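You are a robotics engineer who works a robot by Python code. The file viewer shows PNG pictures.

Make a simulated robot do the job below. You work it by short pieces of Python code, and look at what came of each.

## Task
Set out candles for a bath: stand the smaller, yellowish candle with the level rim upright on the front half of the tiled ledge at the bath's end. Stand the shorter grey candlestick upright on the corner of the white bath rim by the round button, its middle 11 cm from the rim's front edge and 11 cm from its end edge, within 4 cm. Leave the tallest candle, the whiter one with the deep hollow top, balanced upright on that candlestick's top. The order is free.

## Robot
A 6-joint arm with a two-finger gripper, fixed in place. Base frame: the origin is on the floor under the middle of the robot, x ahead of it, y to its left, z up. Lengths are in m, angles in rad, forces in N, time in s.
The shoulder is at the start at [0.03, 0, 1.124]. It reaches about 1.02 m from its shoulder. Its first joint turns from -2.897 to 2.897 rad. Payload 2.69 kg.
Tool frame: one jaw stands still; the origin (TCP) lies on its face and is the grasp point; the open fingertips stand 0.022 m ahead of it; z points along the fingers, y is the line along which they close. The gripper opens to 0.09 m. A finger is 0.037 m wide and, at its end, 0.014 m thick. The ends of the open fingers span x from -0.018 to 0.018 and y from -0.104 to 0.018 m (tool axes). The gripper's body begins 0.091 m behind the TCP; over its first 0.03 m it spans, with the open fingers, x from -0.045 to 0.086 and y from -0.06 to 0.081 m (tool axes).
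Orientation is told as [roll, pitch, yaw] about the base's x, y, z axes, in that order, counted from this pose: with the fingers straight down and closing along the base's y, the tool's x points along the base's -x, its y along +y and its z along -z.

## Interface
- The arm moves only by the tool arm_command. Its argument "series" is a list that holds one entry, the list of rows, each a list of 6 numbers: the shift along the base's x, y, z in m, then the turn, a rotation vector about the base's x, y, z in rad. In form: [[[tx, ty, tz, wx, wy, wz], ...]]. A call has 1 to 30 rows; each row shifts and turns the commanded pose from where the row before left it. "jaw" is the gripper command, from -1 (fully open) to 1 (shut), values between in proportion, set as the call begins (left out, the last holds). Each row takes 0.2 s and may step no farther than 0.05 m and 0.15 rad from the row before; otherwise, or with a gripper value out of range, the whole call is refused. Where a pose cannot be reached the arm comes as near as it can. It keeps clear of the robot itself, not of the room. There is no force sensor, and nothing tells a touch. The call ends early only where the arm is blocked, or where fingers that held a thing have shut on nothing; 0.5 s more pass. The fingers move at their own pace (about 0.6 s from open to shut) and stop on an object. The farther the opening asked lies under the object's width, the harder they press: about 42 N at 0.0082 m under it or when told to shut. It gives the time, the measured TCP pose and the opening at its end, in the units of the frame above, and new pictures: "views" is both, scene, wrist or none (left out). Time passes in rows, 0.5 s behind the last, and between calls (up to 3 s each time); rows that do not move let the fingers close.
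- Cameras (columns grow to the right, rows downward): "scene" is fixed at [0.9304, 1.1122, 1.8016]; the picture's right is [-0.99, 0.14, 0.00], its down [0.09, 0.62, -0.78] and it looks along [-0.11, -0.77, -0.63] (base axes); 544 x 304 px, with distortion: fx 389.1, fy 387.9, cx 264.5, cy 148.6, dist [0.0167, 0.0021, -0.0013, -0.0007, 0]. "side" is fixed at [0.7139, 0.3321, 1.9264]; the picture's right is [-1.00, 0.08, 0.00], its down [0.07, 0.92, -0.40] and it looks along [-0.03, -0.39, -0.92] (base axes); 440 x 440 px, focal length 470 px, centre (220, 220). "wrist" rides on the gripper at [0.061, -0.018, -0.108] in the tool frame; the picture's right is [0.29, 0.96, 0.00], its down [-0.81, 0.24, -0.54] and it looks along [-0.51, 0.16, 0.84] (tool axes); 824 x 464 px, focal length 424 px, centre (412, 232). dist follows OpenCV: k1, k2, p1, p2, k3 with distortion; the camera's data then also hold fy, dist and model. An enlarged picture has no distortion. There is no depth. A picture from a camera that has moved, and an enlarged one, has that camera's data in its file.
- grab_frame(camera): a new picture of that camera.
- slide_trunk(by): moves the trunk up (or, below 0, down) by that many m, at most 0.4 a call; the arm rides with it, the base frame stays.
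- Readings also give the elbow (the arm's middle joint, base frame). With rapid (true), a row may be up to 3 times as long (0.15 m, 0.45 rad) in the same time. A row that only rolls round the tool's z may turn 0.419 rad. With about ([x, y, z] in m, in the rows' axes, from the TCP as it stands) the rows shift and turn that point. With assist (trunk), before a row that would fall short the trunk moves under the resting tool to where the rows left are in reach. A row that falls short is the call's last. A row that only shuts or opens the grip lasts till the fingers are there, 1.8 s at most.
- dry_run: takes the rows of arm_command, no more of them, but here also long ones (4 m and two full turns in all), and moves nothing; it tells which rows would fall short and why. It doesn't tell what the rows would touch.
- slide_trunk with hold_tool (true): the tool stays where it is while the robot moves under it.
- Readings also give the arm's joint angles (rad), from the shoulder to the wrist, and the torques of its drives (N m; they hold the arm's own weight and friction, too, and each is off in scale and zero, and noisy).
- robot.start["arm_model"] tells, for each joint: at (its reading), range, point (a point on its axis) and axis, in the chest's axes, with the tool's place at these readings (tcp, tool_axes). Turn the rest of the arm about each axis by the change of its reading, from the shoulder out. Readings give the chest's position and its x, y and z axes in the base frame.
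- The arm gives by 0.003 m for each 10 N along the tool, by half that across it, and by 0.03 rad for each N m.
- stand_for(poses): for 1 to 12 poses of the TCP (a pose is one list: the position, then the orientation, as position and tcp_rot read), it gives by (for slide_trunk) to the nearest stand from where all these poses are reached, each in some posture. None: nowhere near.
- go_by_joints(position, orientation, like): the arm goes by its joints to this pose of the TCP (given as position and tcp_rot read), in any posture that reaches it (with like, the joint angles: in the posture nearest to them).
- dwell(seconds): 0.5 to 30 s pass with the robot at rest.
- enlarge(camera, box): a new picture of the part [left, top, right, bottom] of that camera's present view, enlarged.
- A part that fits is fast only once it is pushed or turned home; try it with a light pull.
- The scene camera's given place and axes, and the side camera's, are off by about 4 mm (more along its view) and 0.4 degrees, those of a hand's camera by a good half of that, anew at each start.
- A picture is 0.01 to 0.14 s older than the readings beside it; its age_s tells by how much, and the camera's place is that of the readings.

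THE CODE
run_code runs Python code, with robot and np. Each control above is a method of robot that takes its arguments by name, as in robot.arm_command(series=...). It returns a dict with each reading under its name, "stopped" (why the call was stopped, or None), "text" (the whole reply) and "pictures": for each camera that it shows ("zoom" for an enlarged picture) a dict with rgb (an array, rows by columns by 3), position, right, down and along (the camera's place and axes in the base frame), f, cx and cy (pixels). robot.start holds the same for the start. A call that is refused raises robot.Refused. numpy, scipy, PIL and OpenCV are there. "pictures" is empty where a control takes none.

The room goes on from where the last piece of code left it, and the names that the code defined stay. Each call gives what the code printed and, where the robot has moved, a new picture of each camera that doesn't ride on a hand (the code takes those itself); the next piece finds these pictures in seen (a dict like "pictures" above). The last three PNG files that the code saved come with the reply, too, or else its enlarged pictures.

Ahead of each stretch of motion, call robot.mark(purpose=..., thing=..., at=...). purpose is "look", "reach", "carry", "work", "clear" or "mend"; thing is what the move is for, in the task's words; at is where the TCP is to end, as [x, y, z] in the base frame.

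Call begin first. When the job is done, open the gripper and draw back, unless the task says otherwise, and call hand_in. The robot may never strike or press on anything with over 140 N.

Request:
begin()

```text
The code runs in /workdir/runs/start0.
t: 0.0
position: [0.3273, -0.2843, 1.2212]
tcp_rot: [0.001, 0.003, 0.0]
grip_width: 0.0901
joint angles: [0.764, -0.003, 0.0, 1.862, 0.0, 1.281, -0.764]
joint torques: [-0.56, -17.8, 0.15, -9.68, -0.08, 0.18, 0.03]
elbow: [0.0588, -0.0244, 1.5294]
trunk travel left (down, up): [-0.193, 0.347]
chest position: [0.0011, -0.0008, 1.1236]
chest axes: [[1.0, 0.0004, -0.0015], [-0.0004, 1.0, 0.001], [0.0015, -0.001, 1.0]]
at 0 s; pictures: scene, side
```

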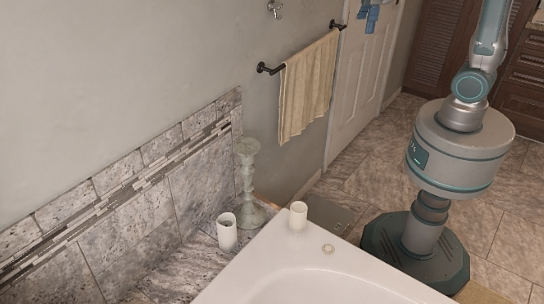

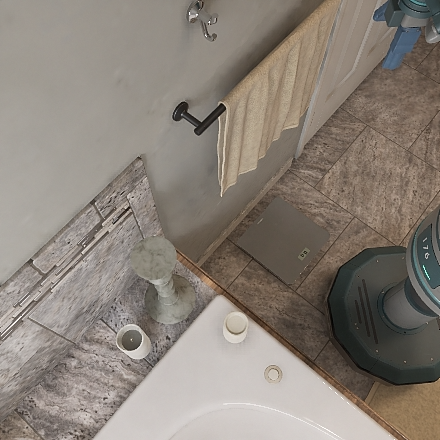

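```python
import json
from PIL import Image
print(robot.start.keys())
print(robot.start['arm_model'])
for k,v in robot.start['pictures'].items():
    print(k,{a:b for a,b in v.items() if a!='rgb'})
r=robot.enlarge(camera='side',box=[90,210,310,430]); z1=r['pictures']['zoom']; print({a:b for a,b in z1.items() if a!='rgb'}, z1['rgb'].shape)
r=robot.enlarge(camera='scene',box=[180,120,364,304]); z2=r['pictures']['zoom']; print({a:b for a,b in z2.items() if a!='rgb'}, z2['rgb'].shape)
r=robot.grab_frame(camera='wrist'); w0=r['pictures']['wrist']; print({a:b for a,b in w0.items() if a!='rgb'})
Image.fromarray(z1['rgb']).save('a.png');Image.fromarray(z2['rgb']).save('b.png');Image.fromarray(w0['rgb']).save('c.png')
```

```text
dict_keys(['stopped', 'text', 't', 'position', 'tcp_rot', 'grip_width', 'joint angles', 'joint torques', 'elbow', 'trunk travel left (down, up)', 'chest position', 'chest axes', 'pictures', 'arm_model'])
{'at': [0.76445, -0.00314, 0.0, 1.86262, 0.00017, 1.2816, -0.76498], 'range': [[-2.86234, 2.86234], [-1.46608, 2.05949], [0.0, 0.0], [0.03491, 2.56563], [-2.86234, 2.86234], [-2.00713, 2.00713], [-3.00197, 3.00197]], 'point': [[0.0286, 0.001, -0.1724], [0.0284, 0.0012, 0.0007], [0.0279, 0.0016, 0.1224], [0.0554, -0.0249, 0.4065], [0.1464, -0.1122, 0.4105], [0.3227, -0.2812, 0.3385], [0.3228, -0.2813, 0.2685]], 'axis': [[0.0015, -0.001, -1.0], [0.6922, 0.7217, 0.0002], [0.0, 0.0, 0.0], [0.6922, 0.7217, 0.0002], [0.6923, -0.6638, -0.283], [0.6922, 0.7217, 0.0004], [0.0019, -0.0012, -1.0]], 'slides': [False, False, False, False, False, False, False], 'tcp': [0.3231, -0.2815, 0.1005], 'tool_axes': [[-1.0, -0.0004, -0.0019], [-0.0004, 1.0, -0.0012], [0.0019, -0.0012, -1.0]]}
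scene {'position': array([0.9304, 1.1122, 1.8016]), 'right': array([-0.9905,  0.1373,  0.    ]), 'down': array([ 0.0861,  0.6212, -0.7789]), 'along': array([-0.107 , -0.7716, -0.6271]), 'f': 389.1, 'cx': 264.5, 'cy': 148.6, 'fy': 387.9, 'dist': array([ 0.0167,  0.0021, -0.0013, -0.0007,  0.    ]), 'model': 'radial', 'age_s': 0.039}
wrist {'position': array([ 0.2666, -0.303 ,  1.3305]), 'right': array([-0.2878,  0.9577,  0.0012]), 'down': array([0.8089, 0.2424, 0.5356]), 'along': array([ 0.5127,  0.1552, -0.8445]), 'f': 423.8, 'cx': 412.0, 'cy': 232.0, 'age_s': 0.029}
side {'position': array([0.7139, 0.3321, 1.9264]), 'right': array([-0.9967,  0.0806,  0.    ]), 'down': array([ 0.074 ,  0.9152, -0.3962]), 'along': array([-0.0319, -0.3949, -0.9182]), 'f': 469.5, 'cx': 220.0, 'cy': 220.0, 'age_s': 0.045}
{'position': array([0.7139, 0.3321, 1.9264]), 'right': array([-0.9967,  0.0806,  0.    ]), 'down': array([ 0.074 ,  0.9152, -0.3962]), 'along': array([-0.0319, -0.3949, -0.9182]), 'f': 939.0, 'cx': 260.0, 'cy': 20.0, 'age_s': 0.045} (440, 440, 3)
{'position': array([0.9304, 1.1122, 1.8016]), 'right': array([-0.9905,  0.1373,  0.    ]), 'down': array([ 0.0861,  0.6212, -0.7789]), 'along': array([-0.107 , -0.7716, -0.6271]), 'f': 648.1, 'cx': 259.3, 'cy': 47.7, 'age_s': 0.039} (307, 544, 3)
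{'position': array([ 0.2666, -0.303 ,  1.3305]), 'right': array([-0.2878,  0.9577,  0.0012]), 'down': array([0.8089, 0.2424, 0.5356]), 'along': array([ 0.5127,  0.1552, -0.8445]), 'f': 423.8, 'cx': 412.0, 'cy': 232.0, 'age_s': 0.029}
at 0 s; pictures: a.png, b.png, c.png
```

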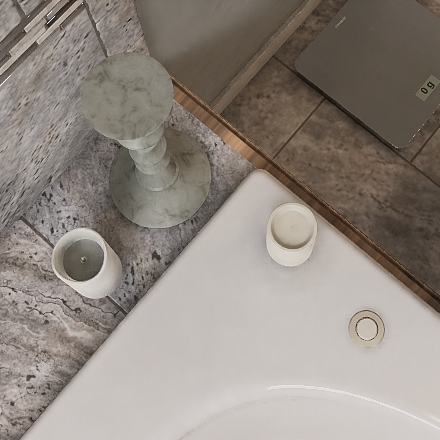

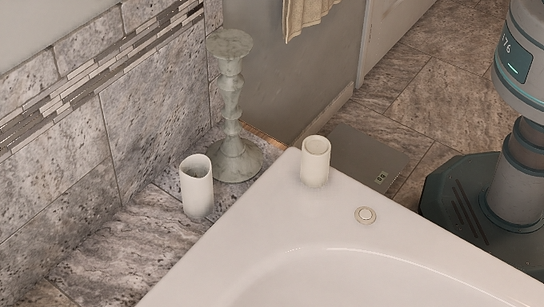

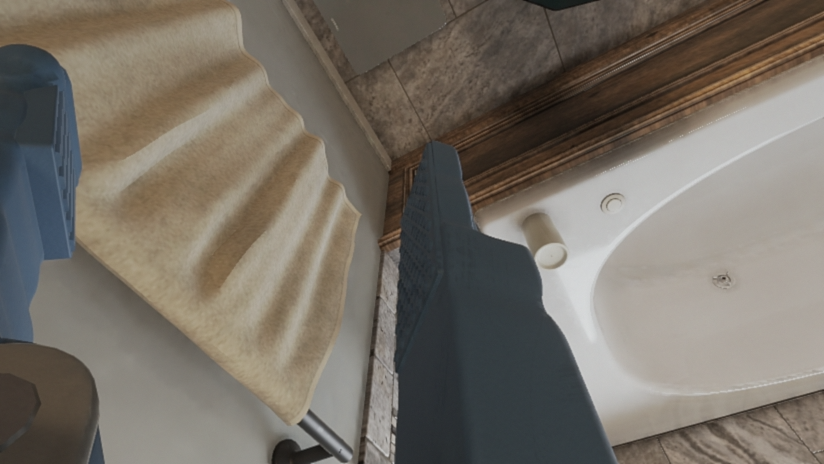

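```python
import cv2
def zoom(cam,box):
    return robot.enlarge(camera=cam,box=box)['pictures']['zoom']
def save(p,name,s=1):
    im=Image.fromarray(p['rgb'] if isinstance(p,dict) else p)
    if s!=1: im=im.resize((int(im.width*s),int(im.height*s)),Image.BICUBIC)
    im.save(name)
def info(p): print({a:b for a,b in p.items() if a in('f','cx','cy')},p['rgb'].shape)
A=zoom('side',[105,225,215,335]); B=zoom('scene',[205,130,315,260]); C=zoom('side',[200,285,300,385])
for p in (A,B,C): info(p)
save(A,'a.png',2);save(B,'b.png',2);save(C,'c.png',2)
```

```text
{'f': 1878.1, 'cx': 460.0, 'cy': -20.0} (440, 440, 3)
{'f': 916.7, 'cx': 282.4, 'cy': 43.8} (307, 544, 3)
{'f': 2065.9, 'cx': 88.0, 'cy': -286.0} (440, 440, 3)
at 0 s; pictures: a.png, b.png, c.png
```

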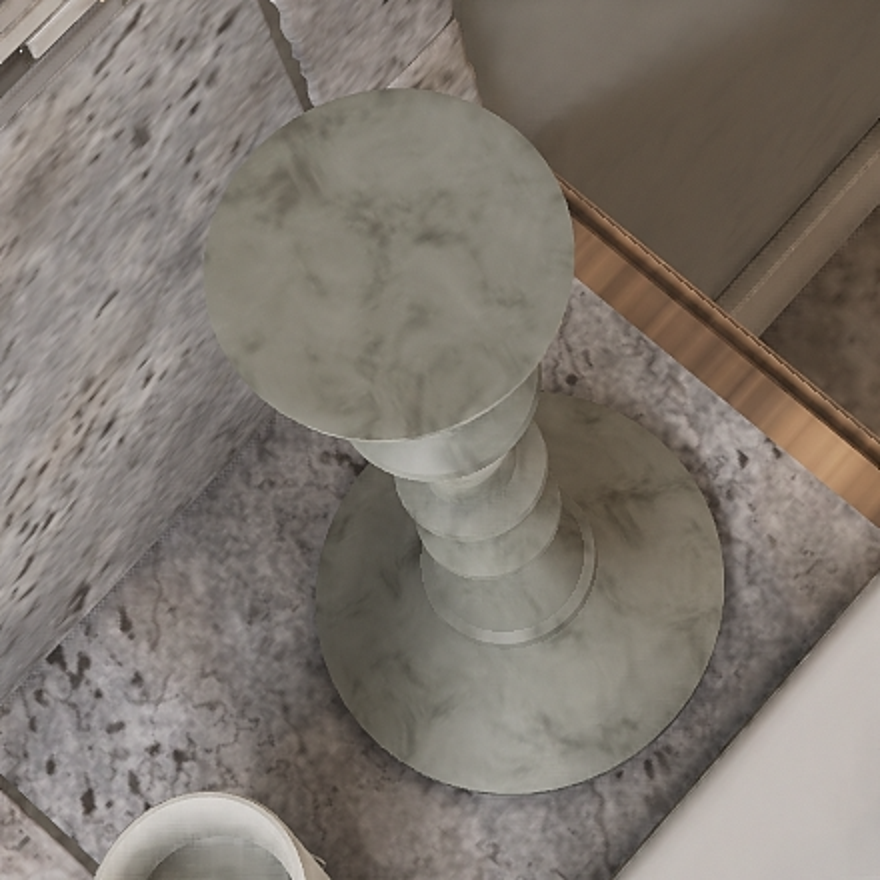

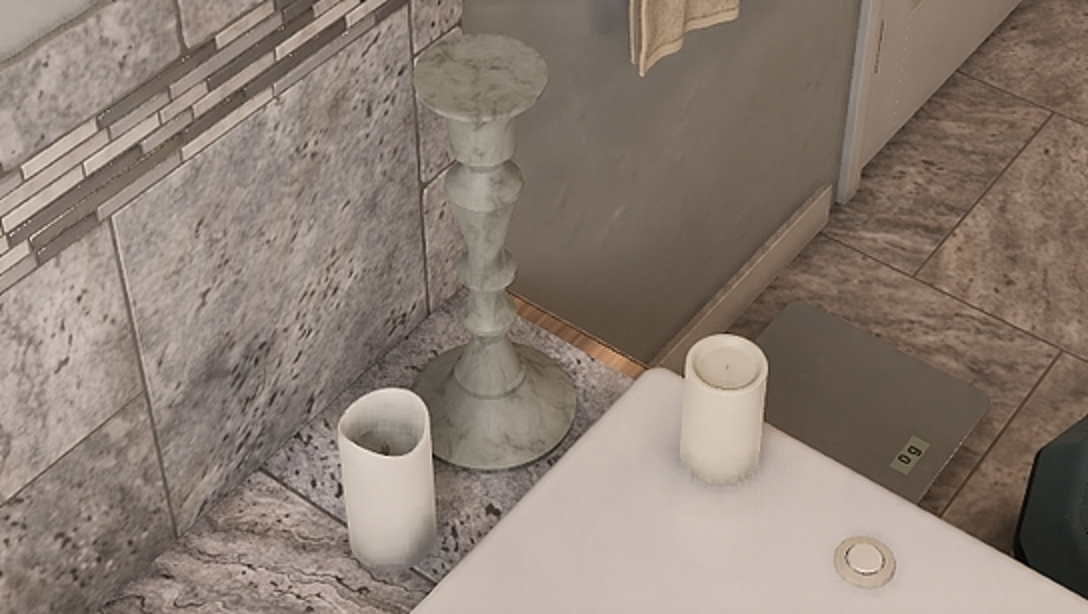

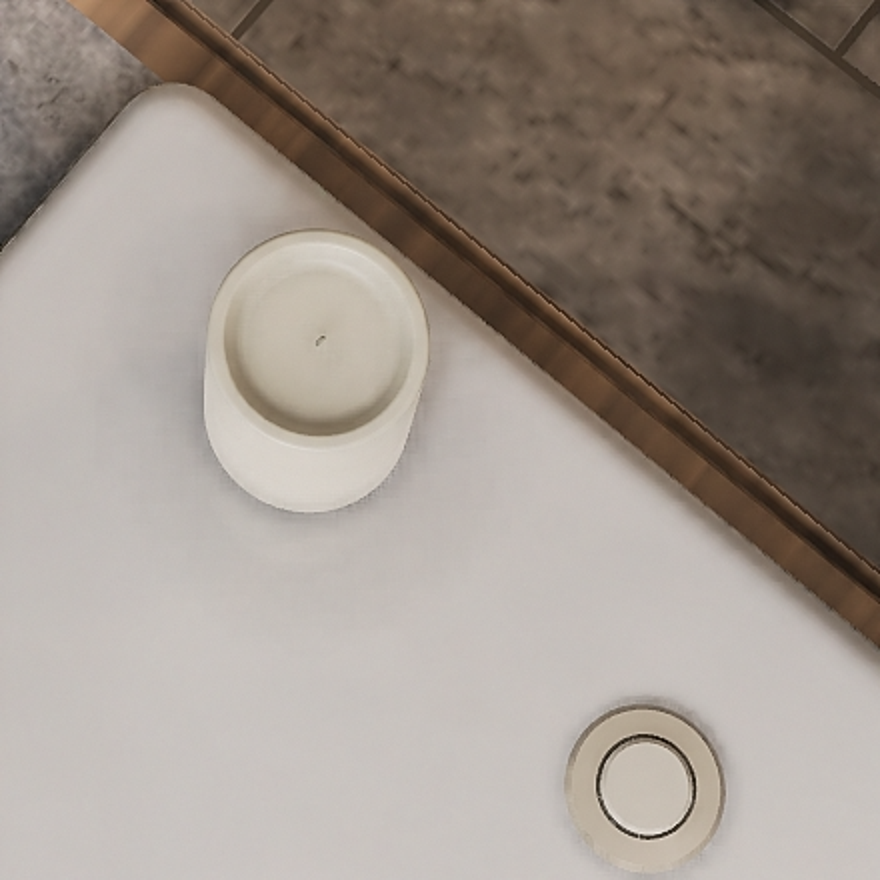

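```python
def ray(p,u,v,s=1):
    # (u,v) in s-times upscaled picture
    u=(u+0.5)/s-0.5 if False else u/s; v=v/s
    d=p['along']+p['right']*(u-p['cx'])/p['f']+p['down']*(v-p['cy'])/p.get('fy',p['f'])
    return np.array(p['position']),d/np.linalg.norm(d)
def proj(p,X,s=1):
    X=np.atleast_2d(X)-p['position']
    z=X@p['along']
    return np.c_[(X@p['right']/z*p['f']+p['cx'])*s,(X@p['down']/z*p.get('fy',p['f'])+p['cy'])*s]
def tri(*rays):
    M=np.zeros((3,3));b=np.zeros(3)
    for o,d in rays:
        P=np.eye(3)-np.outer(d,d);M+=P;b+=P@o
    X=np.linalg.solve(M,b)
    return X.round(4),[round(float(np.linalg.norm(np.cross(X-o,d))),4) for o,d in rays]
def onz(r,z):
    o,d=r;return o+d*(z-o[2])/d[2]
print('stick top',tri(ray(A,389,263,2),ray(B,481,76,2)))
print('stick base',tri(ray(A,520,592,2),ray(B,494,402,2)))
print('small top',tri(ray(C,319,337,2),ray(B,726,362,2),ray(w0,551,256)))
print('small top',tri(ray(C,319,337,2),ray(B,726,362,2)))
print('button',tri(ray(C,647,787,2),ray(B,865,557,2),ray(w0,613.5,204.5)))
print('button',tri(ray(C,647,787,2),ray(B,865,557,2)))
print('corner',tri(ray(C,165,86,2),ray(B,657,369,2)))
D=zoom('side',[95,305,175,385]); E=zoom('scene',[200,200,290,260]); F=zoom('scene',[260,195,350,260])
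save(D,'a.png',2);save(E,'b.png',2);save(F,'c.png',2)
```

```text
stick top (array([ 0.8392, -0.0296,  0.8928]), [0.0003, 0.0003])
stick base (array([ 0.8387, -0.027 ,  0.509 ]), [0.0, 0.0])
small top (array([0.6506, 0.0925, 0.6622]), [0.0004, 0.0026, 0.003])
small top (array([0.652 , 0.0921, 0.6632]), [0.0011, 0.0011])
button (array([0.555 , 0.2217, 0.5533]), [0.0006, 0.0023, 0.0027])
button (array([0.5561, 0.2209, 0.5529]), [0.001, 0.001])
corner (array([ 0.6883, -0.0203,  0.5386]), [0.0009, 0.0009])
at 0 s; pictures: a.png, b.png, c.png
```

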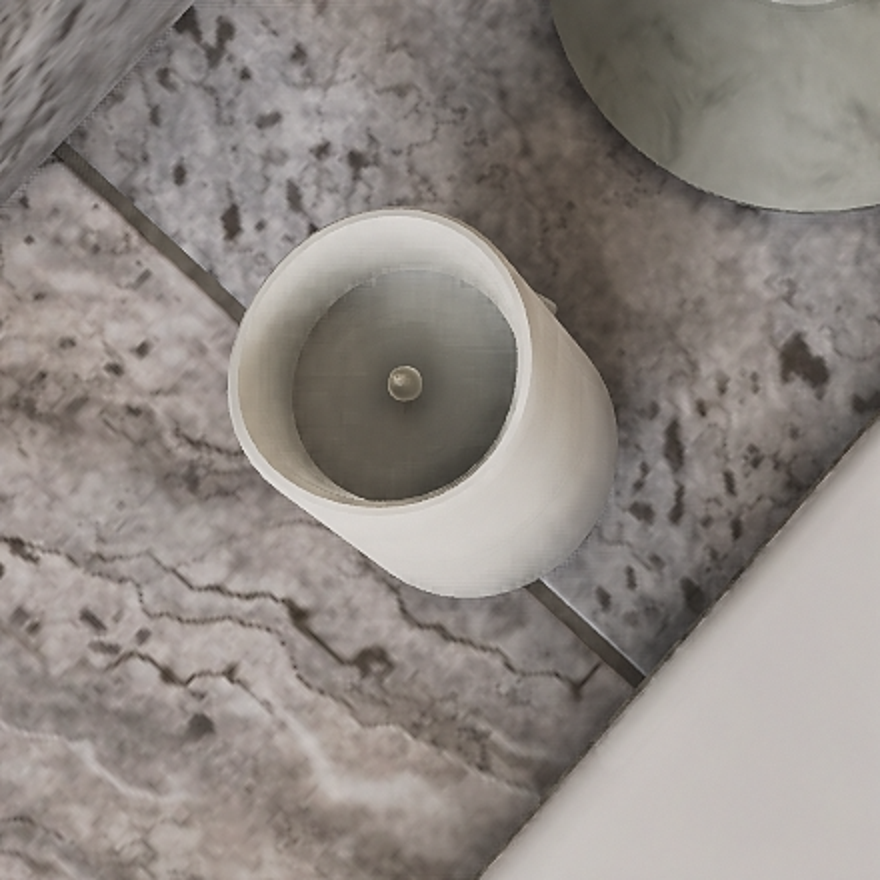

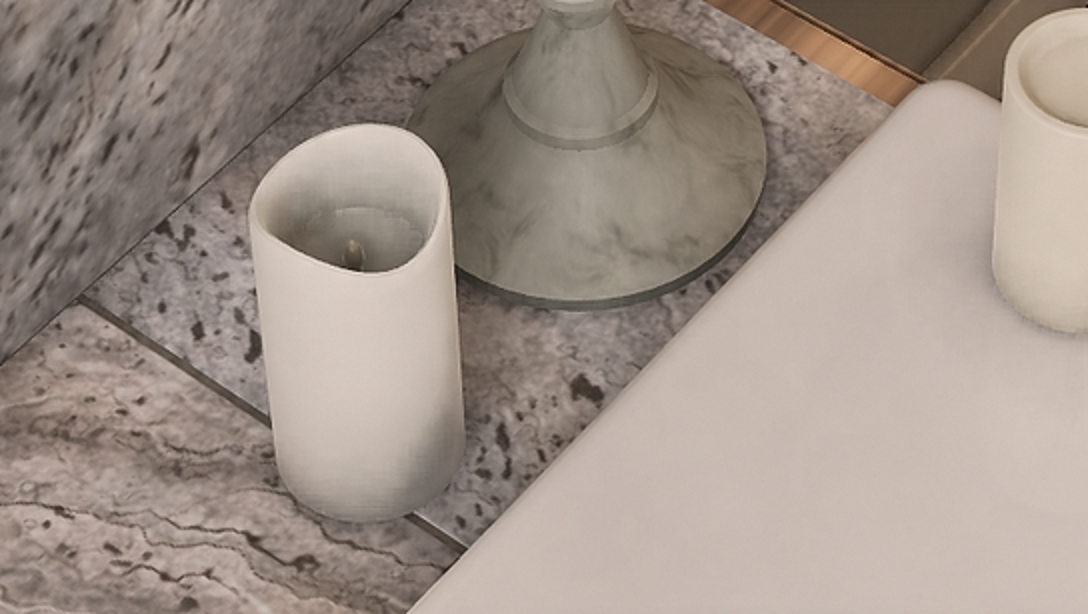

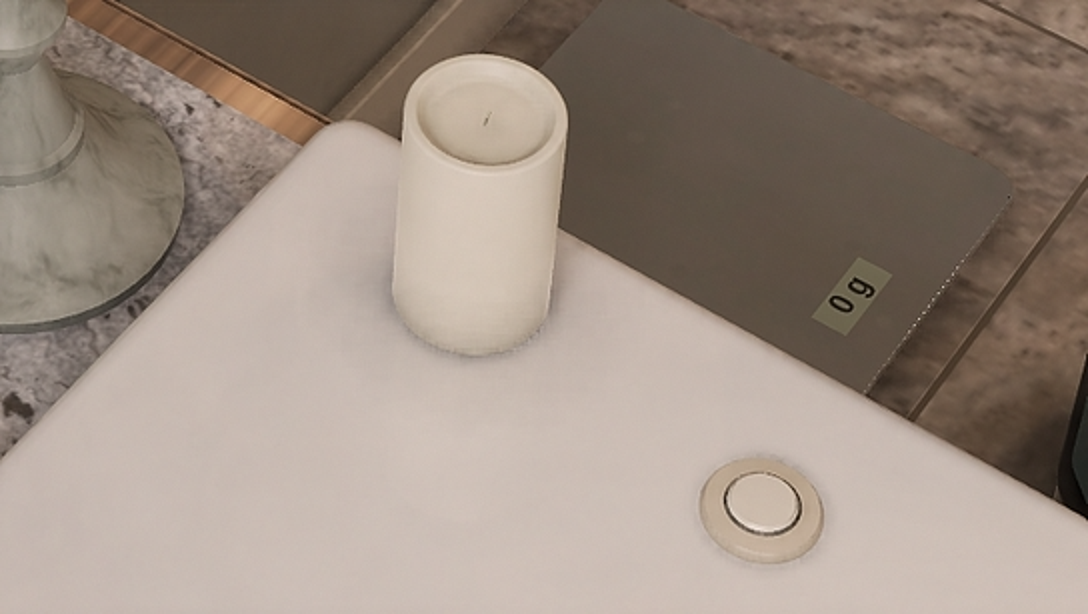

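```python
print('grout wall',tri(ray(D,60,150,2),ray(E,80,298,2)))
print('spot',tri(ray(D,805,358,2),ray(E,586,390,2)))
print('spot2',tri(ray(D,231,222,2),ray(E,197,330,2)))
print('tall wick',tri(ray(D,400,378,2),ray(E,353,242,2)))
print('tall top',tri(ray(D,381,362,2),ray(E,349,199,2)))
print('button',tri(ray(C,647,787,2),ray(F,763,502,2)))
print('small top',tri(ray(C,319,337,2),ray(F,486,114,2)))
S=robot.start['pictures']['side']
G=zoom('side',[0,140,300,440]); H=zoom('side',[200,200,440,440]); 
I=zoom('scene',[0,80,400,304])
save(G,'a.png',2);save(H,'b.png',2);save(I,'c.png',2)
```

```text
grout wall (array([1.0543, 0.0133, 0.4982]), [0.0018, 0.0018])
spot (array([0.8512, 0.0858, 0.4941]), [0.0013, 0.0013])
spot2 (array([1.0068, 0.0371, 0.4987]), [0.0016, 0.0016])
tall wick (array([0.9394, 0.1046, 0.622 ]), [0.0014, 0.0014])
tall top (array([0.9395, 0.1048, 0.647 ]), [0.0012, 0.0012])
button (array([0.5558, 0.2208, 0.5512]), [0.0009, 0.0009])
small top (array([0.6514, 0.0916, 0.6599]), [0.0007, 0.0007])
at 0 s; pictures: a.png, b.png, c.png
```

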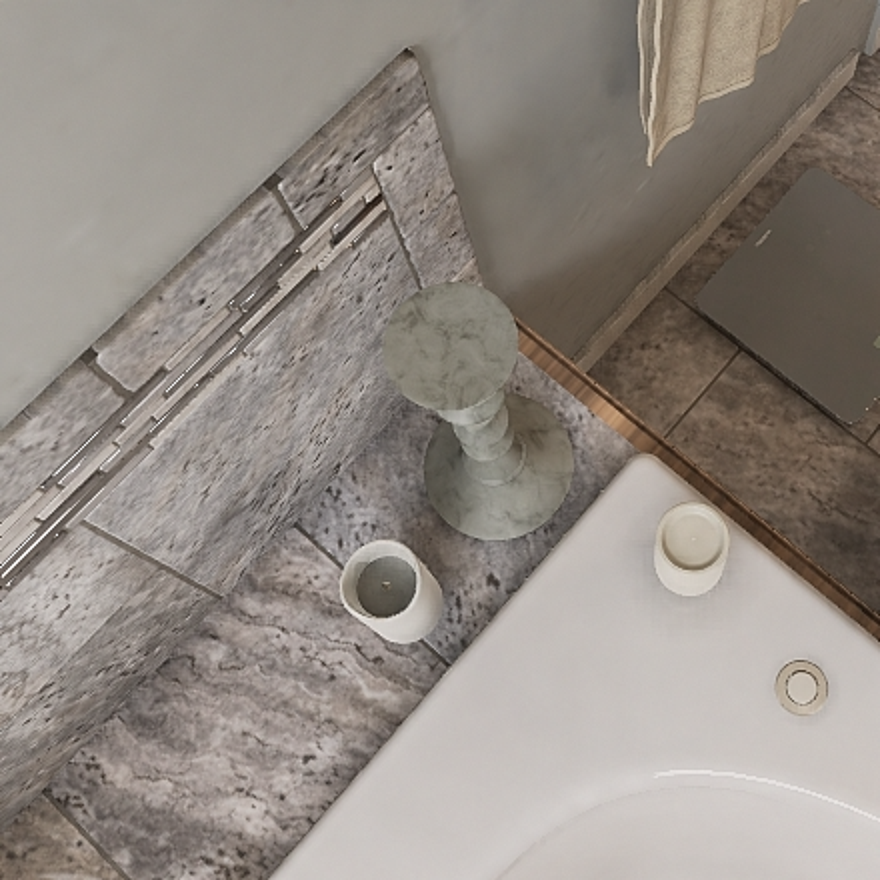

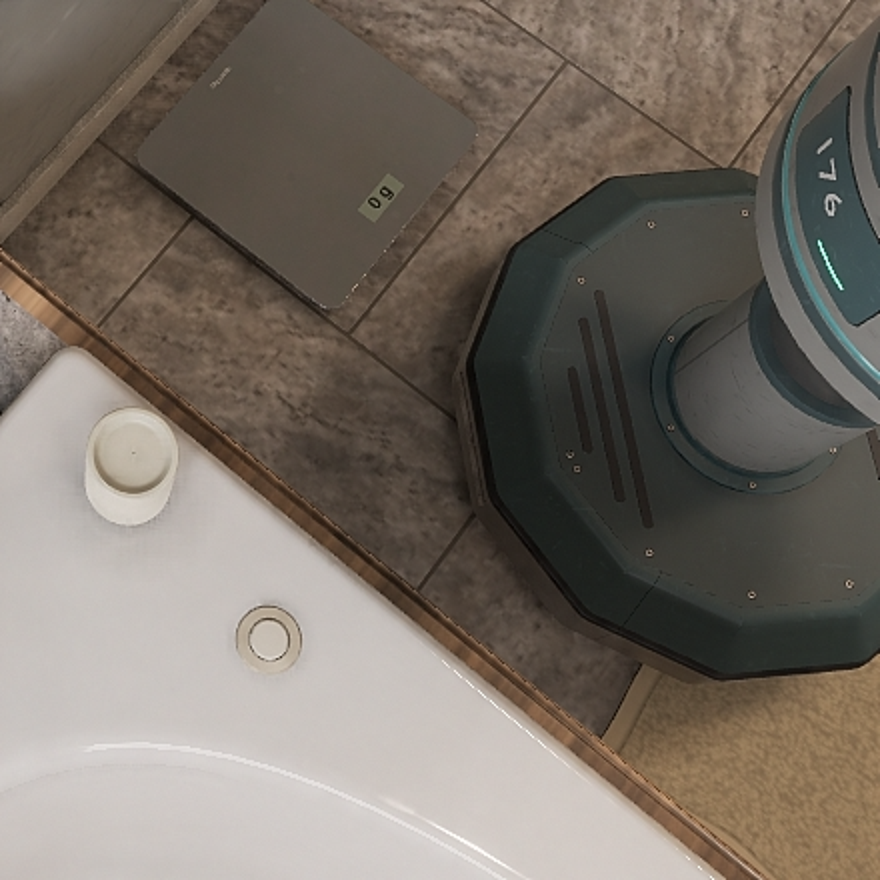

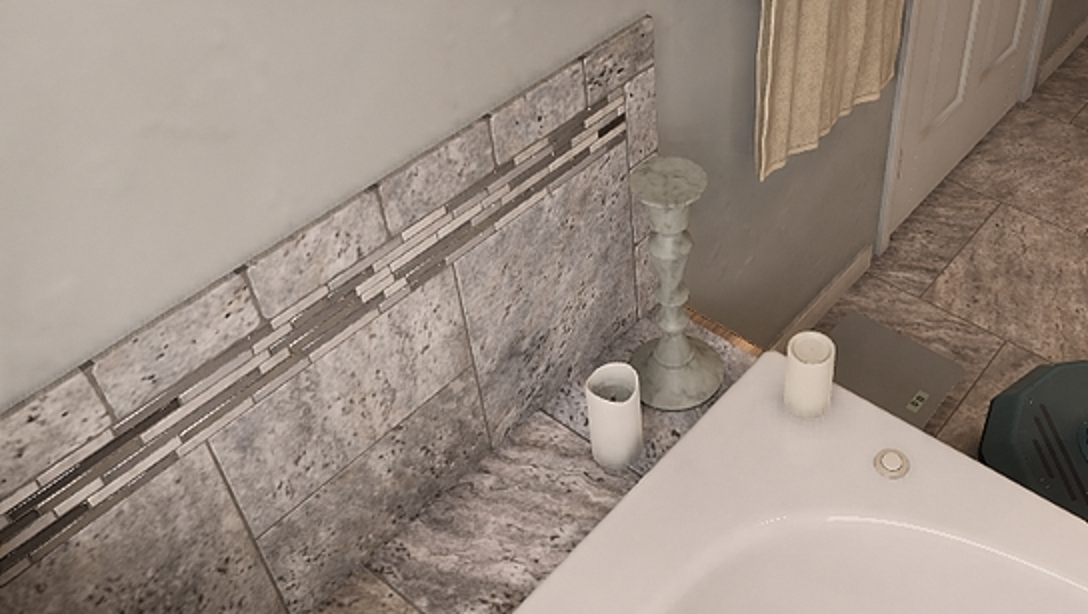

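```python
np.set_printoptions(precision=4,suppress=True)
for z in (0.535,):
    e=[onz(ray(G,u,v,2),z) for u,v in[(270,879),(450,665),(628,461)]]+[onz(ray(D,481,879,2),z),onz(ray(D,879,419,2),z),onz(ray(C,0,252,2),z),onz(ray(C,130,102,2),z)]
    e2=[onz(ray(E,408,613,2),z),onz(ray(E,900,100,2),z),onz(ray(I,513,613,2),z)]
    f=[onz(ray(C,222,103,2),z),onz(ray(C,879,651,2),z),onz(ray(H,715,879,2),z)]
    f2=[onz(ray(F,560,229,2),z),onz(ray(F,1087,518,2),z),onz(ray(I,1087,514,2),z)]
    print(np.array(e),np.array(e2),np.array(f),np.array(f2),sep='\n')
    for pts in (e,e2,f,f2):
        P=np.array(pts)[:,:2];u,s,vt=np.linalg.svd(P-P.mean(0));print(np.degrees(np.arctan2(vt[0,1],vt[0,0])))
w=[onz(ray(E,0,365,2),.497),onz(ray(E,410,2,2),.497),onz(ray(D,60,150,2),.497),onz(ray(A,0,712,2),.497),onz(ray(A,270,420,2),.497)]
print(np.array(w))
print('ledge front',onz(ray(A,580,281,2),.497),onz(ray(A,879,527,2),.497))
print('tile top corner',tri(ray(G,410,47,2),ray(I,648,15,2)))
```

```text
[[ 1.0599  0.3464  0.535 ]
 [ 0.891   0.1714  0.535 ]
 [ 0.7038 -0.0152  0.535 ]
 [ 0.9332  0.2171  0.535 ]
 [ 0.8272  0.1106  0.535 ]
 [ 0.7492  0.031   0.535 ]
 [ 0.7015 -0.0169  0.535 ]]
[[ 0.9321  0.2114  0.535 ]
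 [ 0.7064 -0.0161  0.535 ]
 [ 1.0887  0.3693  0.535 ]]
[[ 0.6701 -0.014   0.535 ]
 [ 0.4726  0.1839  0.535 ]
 [ 0.249   0.412   0.535 ]]
[[0.603  0.0523 0.535 ]
 [0.4205 0.2354 0.535 ]
 [0.3091 0.331  0.535 ]]
-134.64577616238552
-134.76854733566503
134.6633286617778
136.33693799145217
[[ 1.0889  0.0421  0.497 ]
 [ 0.9079 -0.1381  0.497 ]
 [ 1.0528  0.0136  0.497 ]
 [ 1.0392  0.0005  0.497 ]
 [ 0.9352 -0.1067  0.497 ]]
ledge front [ 0.811  -0.1543  0.497 ] [ 0.6995 -0.0444  0.497 ]
tile top corner (array([ 0.8447, -0.2083,  1.0513]), [0.0009, 0.0009])
at 0 s; pictures: none, as the robot has not moved
```

```python
J=zoom('side',[360,0,440,80]); K=zoom('scene',[335,0,425,50]); 
save(J,'a.png',2);save(K,'b.png',2)
L=zoom('wrist',[0,0,620,464]); save(L,'c.png',1.5)
print(robot.start['text'])
```

```text
t: 0.0
position: [0.3273, -0.2843, 1.2212]
tcp_rot: [0.001, 0.003, 0.0]
grip_width: 0.0901
joint angles: [0.764, -0.003, 0.0, 1.862, 0.0, 1.281, -0.764]
joint torques: [-0.56, -17.8, 0.15, -9.68, -0.08, 0.18, 0.03]
elbow: [0.0588, -0.0244, 1.5294]
trunk travel left (down, up): [-0.193, 0.347]
chest position: [0.0011, -0.0008, 1.1236]
chest axes: [[1.0, 0.0004, -0.0015], [-0.0004, 1.0, 0.001], [0.0015, -0.001, 1.0]]
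at 0 s; pictures: a.png, b.png, c.png
```

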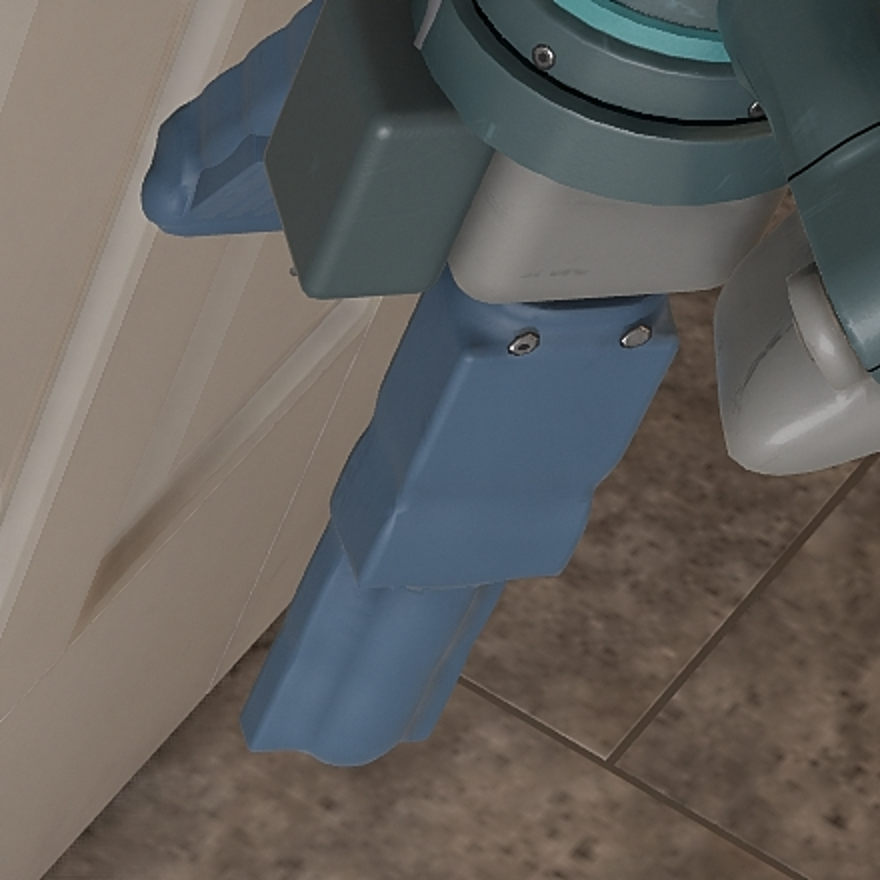

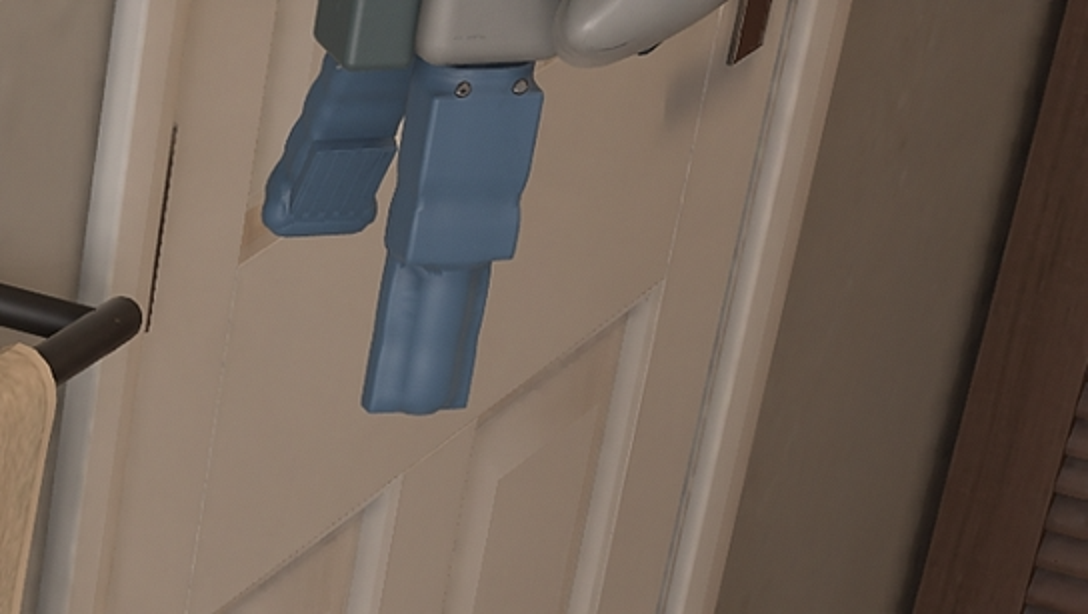

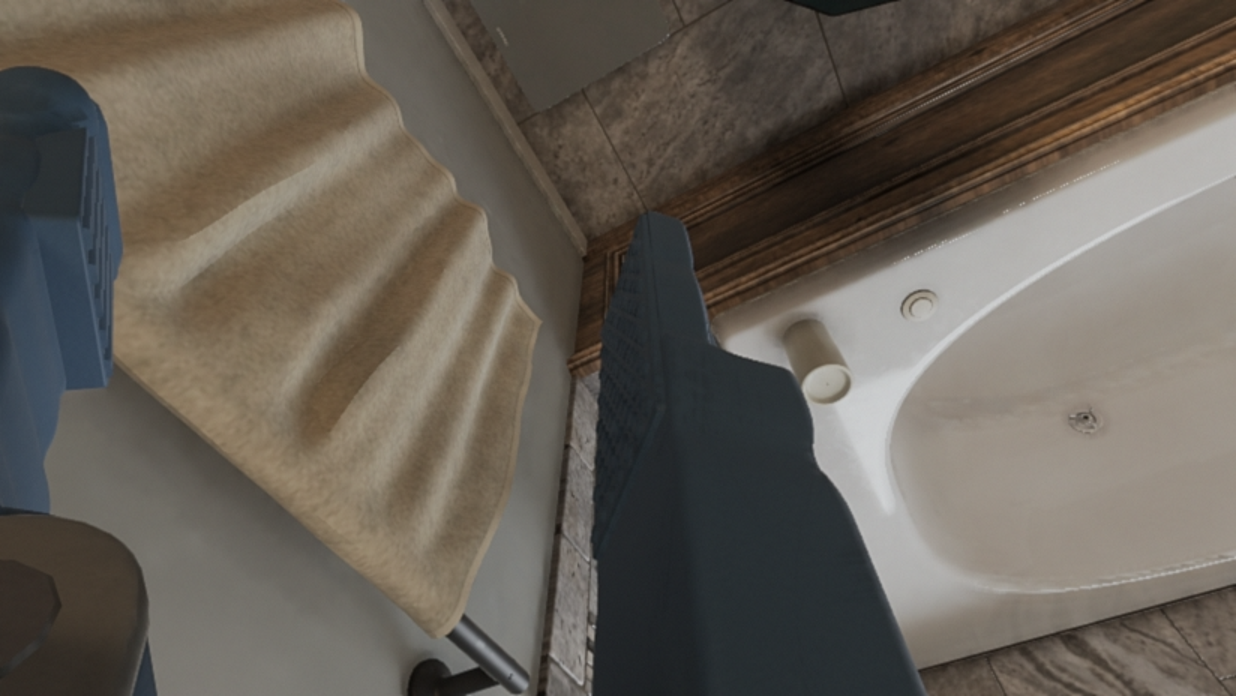

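```python
from scipy.spatial.transform import Rotation as Rot
R0=np.diag([-1.,1,-1])
def Rof(rpy): return Rot.from_euler('xyz',rpy).as_matrix()@R0
def rpyof(R): return Rot.from_matrix(R@R0.T).as_euler('xyz')
st=robot.start
P0=np.array(st['position']);Rs=Rof(st['tcp_rot'])
def totool(r,P,R): return R.T@(r[0]-P),R.T@r[1]
def onx(r,x): o,d=r; return o+d*(x-o[0])/d[0]
def ony(r,y): o,d=r; return o+d*(y-o[1])/d[1]
for uv in [(87,128),(80,215),(105,388),(66,388),(35,215),(30,68),(122,260),(110,378),(45,470),(5,600),(648,212),(660,405),(598,545),(716,347),(790,372),(815,460),(915,690)]:
    r=totool(ray(L,*uv,1.5),P0,Rs); print(uv,onx(r,0.017),onx(r,-0.017))
print('K')
for uv in [(318,150),(395,143),(368,215),(290,218),(275,236),(362,232)]:
    r=totool(ray(K,*uv,2),P0,Rs); print(uv,onx(r,0.017),onx(r,-0.017),ony(r,-0.09))
for uv in [(365,410),(468,406),(400,262),(516,258)]:
    r=totool(ray(K,*uv,2),P0,Rs); print(uv,ony(r,0.01))
X,e=tri(ray(K,264,212,2),ray(J,145,195,2));print(Rs.T@(X-P0),e)
X,e=tri(ray(K,365,410,2),ray(J,250,750,2));print(Rs.T@(X-P0),e)
CO=np.array([0.687,-0.033]);th=np.radians(45.3);ua=np.array([np.cos(th),np.sin(th)]);ub=np.array([-np.sin(th),np.cos(th)])
def room(X): d=np.array(X)[:2]-CO; return np.array([d@ua,d@ub])
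def unroom(a,b): return CO+a*ua+b*ub
print('back edge',room(onz(ray(L,920,670,1.5),.535)),room(onz(ray(L,1235,565,1.5),.535)))
for uv in [(715,880),(445,840),(380,790),(250,755),(130,745),(0,775)]: print(uv,room(onz(ray(H,*uv,2),.54)))
for uv in [(1235,172),(1100,228),(1000,295)]: print(uv,room(onz(ray(L,*uv,1.5),.54)))
```

```text
(87, 128) [ 0.017 -0.086 -0.014] [-0.017  -0.1381  0.0594]
(80, 215) [ 0.017  -0.0714 -0.0379] [-0.017  -0.1121  0.0172]
(105, 388) [ 0.017  -0.0519 -0.0645] [-0.017  -0.0776 -0.0301]
(66, 388) [ 0.017  -0.0543 -0.0655] [-0.017  -0.0819 -0.0318]
(35, 215) [ 0.017  -0.0745 -0.0402] [-0.017  -0.1177  0.013 ]
(30, 68) [ 0.017  -0.1053  0.0025] [-0.017  -0.1722  0.0886]
(122, 260) [ 0.017  -0.0625 -0.0448] [-0.017  -0.0964  0.0048]
(110, 378) [ 0.017  -0.0523 -0.0632] [-0.017  -0.0783 -0.0277]
(45, 470) [ 0.017  -0.05   -0.0741] [-0.017  -0.0742 -0.0471]
(5, 600) [ 0.017  -0.0452 -0.0842] [-0.017  -0.0658 -0.065 ]
(648, 212) [0.017  0.0012 0.0191] [-0.017   0.0164  0.1182]
(660, 405) [ 0.017  -0.0001 -0.0476] [-0.017   0.0143 -0.    ]
(598, 545) [ 0.017  -0.0072 -0.0707] [-0.017   0.0015 -0.041 ]
(716, 347) [ 0.017   0.0097 -0.03  ] [-0.017   0.0315  0.0311]
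(790, 372) [ 0.017   0.0212 -0.0317] [-0.017   0.0519  0.0281]
(815, 460) [ 0.017   0.0197 -0.0511] [-0.017   0.0492 -0.0064]
(915, 690) [ 0.017   0.021  -0.0792] [-0.017   0.0515 -0.0561]
K
(318, 150) [ 0.017  -0.1506 -0.007 ] [-0.017  -0.0655 -0.0386] [-0.0072 -0.09   -0.0295]
(395, 143) [ 0.017  -0.0853 -0.0322] [-0.017  -0.0038 -0.0624] [ 0.019  -0.09   -0.0304]
(368, 215) [ 0.017  -0.0981 -0.0036] [-0.017  -0.0159 -0.0353] [ 0.0136 -0.09   -0.0067]
(290, 218) [ 0.017  -0.1667  0.0224] [-0.017  -0.0807 -0.0108] [-0.0133 -0.09   -0.0072]
(275, 236) [ 0.017  -0.1782  0.033 ] [-0.017  -0.0915 -0.0008] [-0.0176 -0.09   -0.0014]
(362, 232) [ 0.017  -0.1009  0.0032] [-0.017  -0.0185 -0.0289] [ 0.0125 -0.09   -0.0011]
(365, 410) [-0.0183  0.01    0.018 ]
(468, 406) [0.0161 0.01   0.0187]
(400, 262) [-0.0148  0.01   -0.0298]
(516, 258) [ 0.0232  0.01   -0.029 ]
[-0.0219 -0.0958 -0.0074] [0.0014, 0.0014]
[-0.0186  0.0094  0.0184] [0.0006, 0.0006]
back edge [1.0039 0.0493] [0.9434 0.6618]
(715, 880) [0.0098 0.6233]
(445, 840) [0.1147 0.4572]
(380, 790) [0.118  0.4005]
(250, 755) [0.1611 0.3118]
(130, 745) [0.2135 0.2386]
(0, 775) [0.2921 0.1776]
(1235, 172) [0.0943 0.6742]
(1100, 228) [0.0928 0.5164]
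(1000, 295) [0.1322 0.3813]
at 0 s; pictures: none, as the robot has not moved
```

```python
def circ(c,r,z,n=90):
    t=np.linspace(0,2*np.pi,n);return np.c_[c[0]+r*np.cos(t),c[1]+r*np.sin(t),np.full(n,z)]
def over(p,curves,name,s=2,dots=True):
    im=np.array(Image.fromarray(p['rgb']).resize((int(p['rgb'].shape[1]*s),int(p['rgb'].shape[0]*s)),Image.BICUBIC))
    for c in curves:
        for q in proj(p,c,s):
            if np.all(np.abs(q)<5000): cv2.circle(im,(int(q[0]),int(q[1])),1,(255,0,0),-1)
    Image.fromarray(im).save(name)
def axdist(r,c):
    # signed horizontal distance of ray from vertical axis, and height at nearest point
    o,d=r;h=d[:2]/np.linalg.norm(d[:2]);v=np.array(c[:2])-o[:2]
    t=(v@h)/np.linalg.norm(d[:2]);return round(float(h[0]*v[1]-h[1]*v[0]),4),round(float(o[2]+t*d[2]),4)
cT=[0.9395,0.105];cS=[0.6514,0.0916];cK=[0.839,-0.029]
print('tall',[axdist(ray(E,*uv,2),cT) for uv in[(249,220),(452,200),(277,468),(466,445)]])
print('tall',[axdist(ray(D,*uv,2),cT) for uv in[(280,500),(400,580),(510,265),(595,378)]])
print('small',[axdist(ray(F,*uv,2),cS) for uv in[(403,115),(568,120),(393,290),(551,305)]])
M=zoom('scene',[215,132,280,192]);N=zoom('scene',[215,175,280,235])
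save(M,'a.png',2);save(N,'b.png',2)
```

```text
tall [(-0.0392, 0.6441), (0.0374, 0.6424), (-0.0397, 0.4941), (0.0363, 0.494)]
tall [(-0.0386, 0.6434), (-0.0372, 0.4805), (0.0387, 0.6318), (0.0366, 0.4672)]
small [(-0.0352, 0.6557), (0.0334, 0.6621), (-0.0349, 0.5436), (0.0342, 0.5441)]
at 0 s; pictures: a.png, b.png
```

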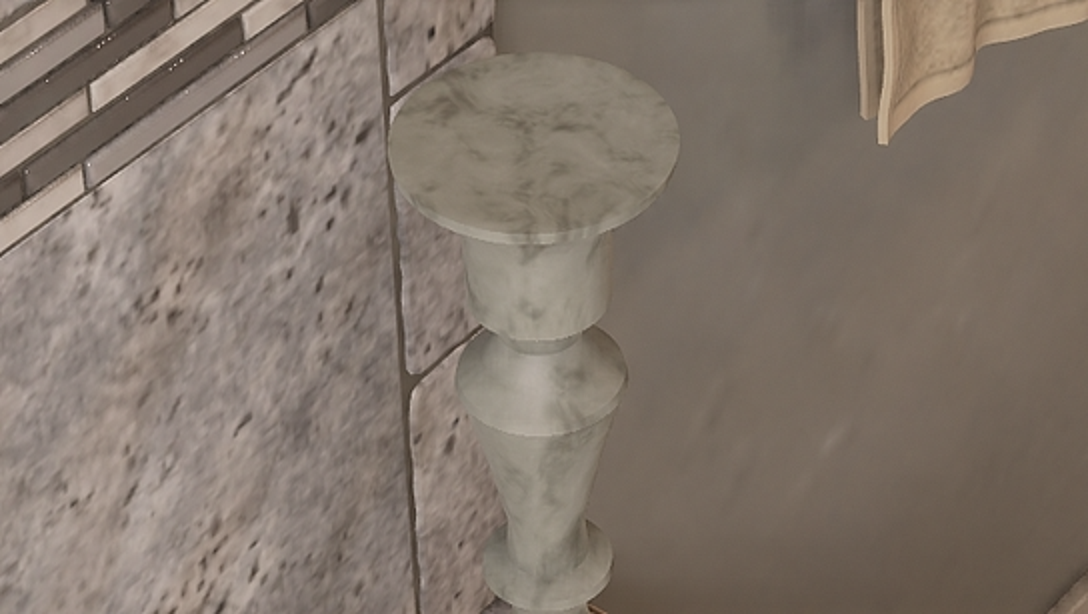

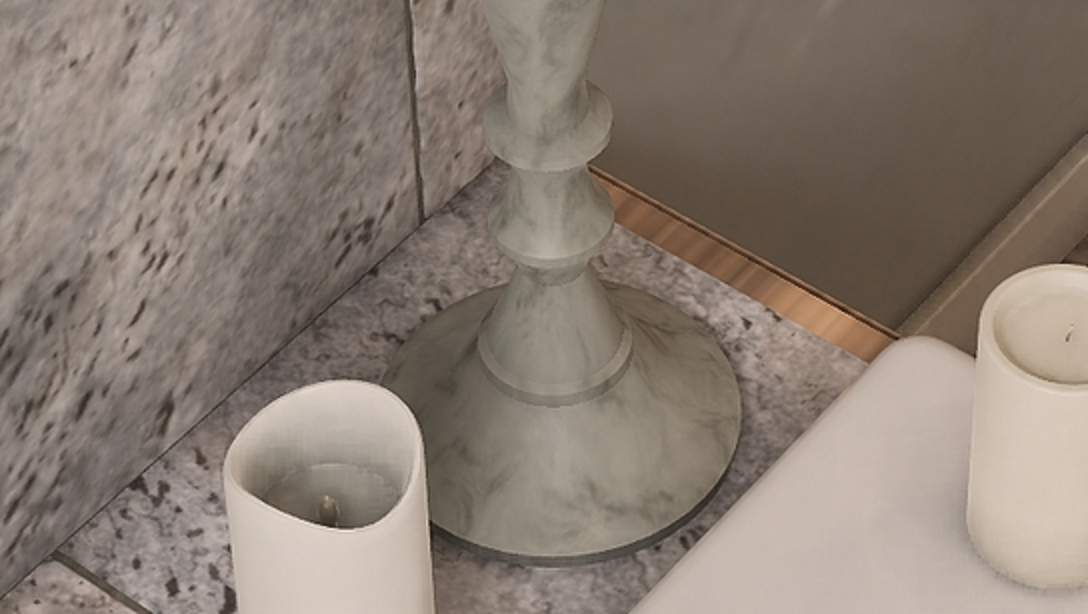

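```python
print([axdist(ray(M,*uv,2),cK) for uv in[(390,145),(680,138),(464,245),(613,240),(468,292),(610,288),(456,378),(627,372),(508,535),(586,535),(483,565),(612,560)]])
print([axdist(ray(N,*uv,2),cK) for uv in[(742,410),(477,345),(632,340),(487,218),(615,215)]])
cT=np.array([0.9400,0.105]);cS=np.array([0.6518,0.0916]);cK=np.array([0.839,-0.029])
cur=[circ(cT,.038,.497),circ(cT,.038,.647),circ(cS,.0345,.543),circ(cS,.0345,.66),circ(cK,.083,.497),circ(cK,.054,.892),circ(cK,.028,.825)]
over(B,cur,'a.png');over(z1,cur,'b.png',2.5)
Wz=zoom('wrist',[0,20,200,464]);save(Wz,'c.png',2)
def Rtool(yaw,th):  # th: pitch below horizontal, deg
    return Rof([0,-np.radians(90-th),np.radians(yaw)])
def pose(P,R): return [float(x) for x in list(P)+list(rpyof(R))]
for t in (20,30,35,45):
    print(t,robot.stand_for(poses=[pose([0.935,0.145,0.60],Rtool(9,t)),pose([0.935,0.14,0.57],Rtool(9,t))])['text'])
```

```text
[(-0.0537, 0.8977), (0.0527, 0.896), (-0.0286, 0.8472), (0.0273, 0.8469), (-0.028, 0.824), (0.0257, 0.8232), (-0.0343, 0.781), (0.0316, 0.7806), (-0.0171, 0.6955), (0.014, 0.6936), (-0.0277, 0.6798), (0.0241, 0.6795)]
[(0.0769, 0.5081), (-0.0349, 0.5515), (0.0304, 0.5501), (-0.0279, 0.6268), (0.0244, 0.6253)]
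20 by: None
30 by: None
35 by: None
45 by: None
at 0 s; pictures: scene, side, a.png, b.png, c.png
```

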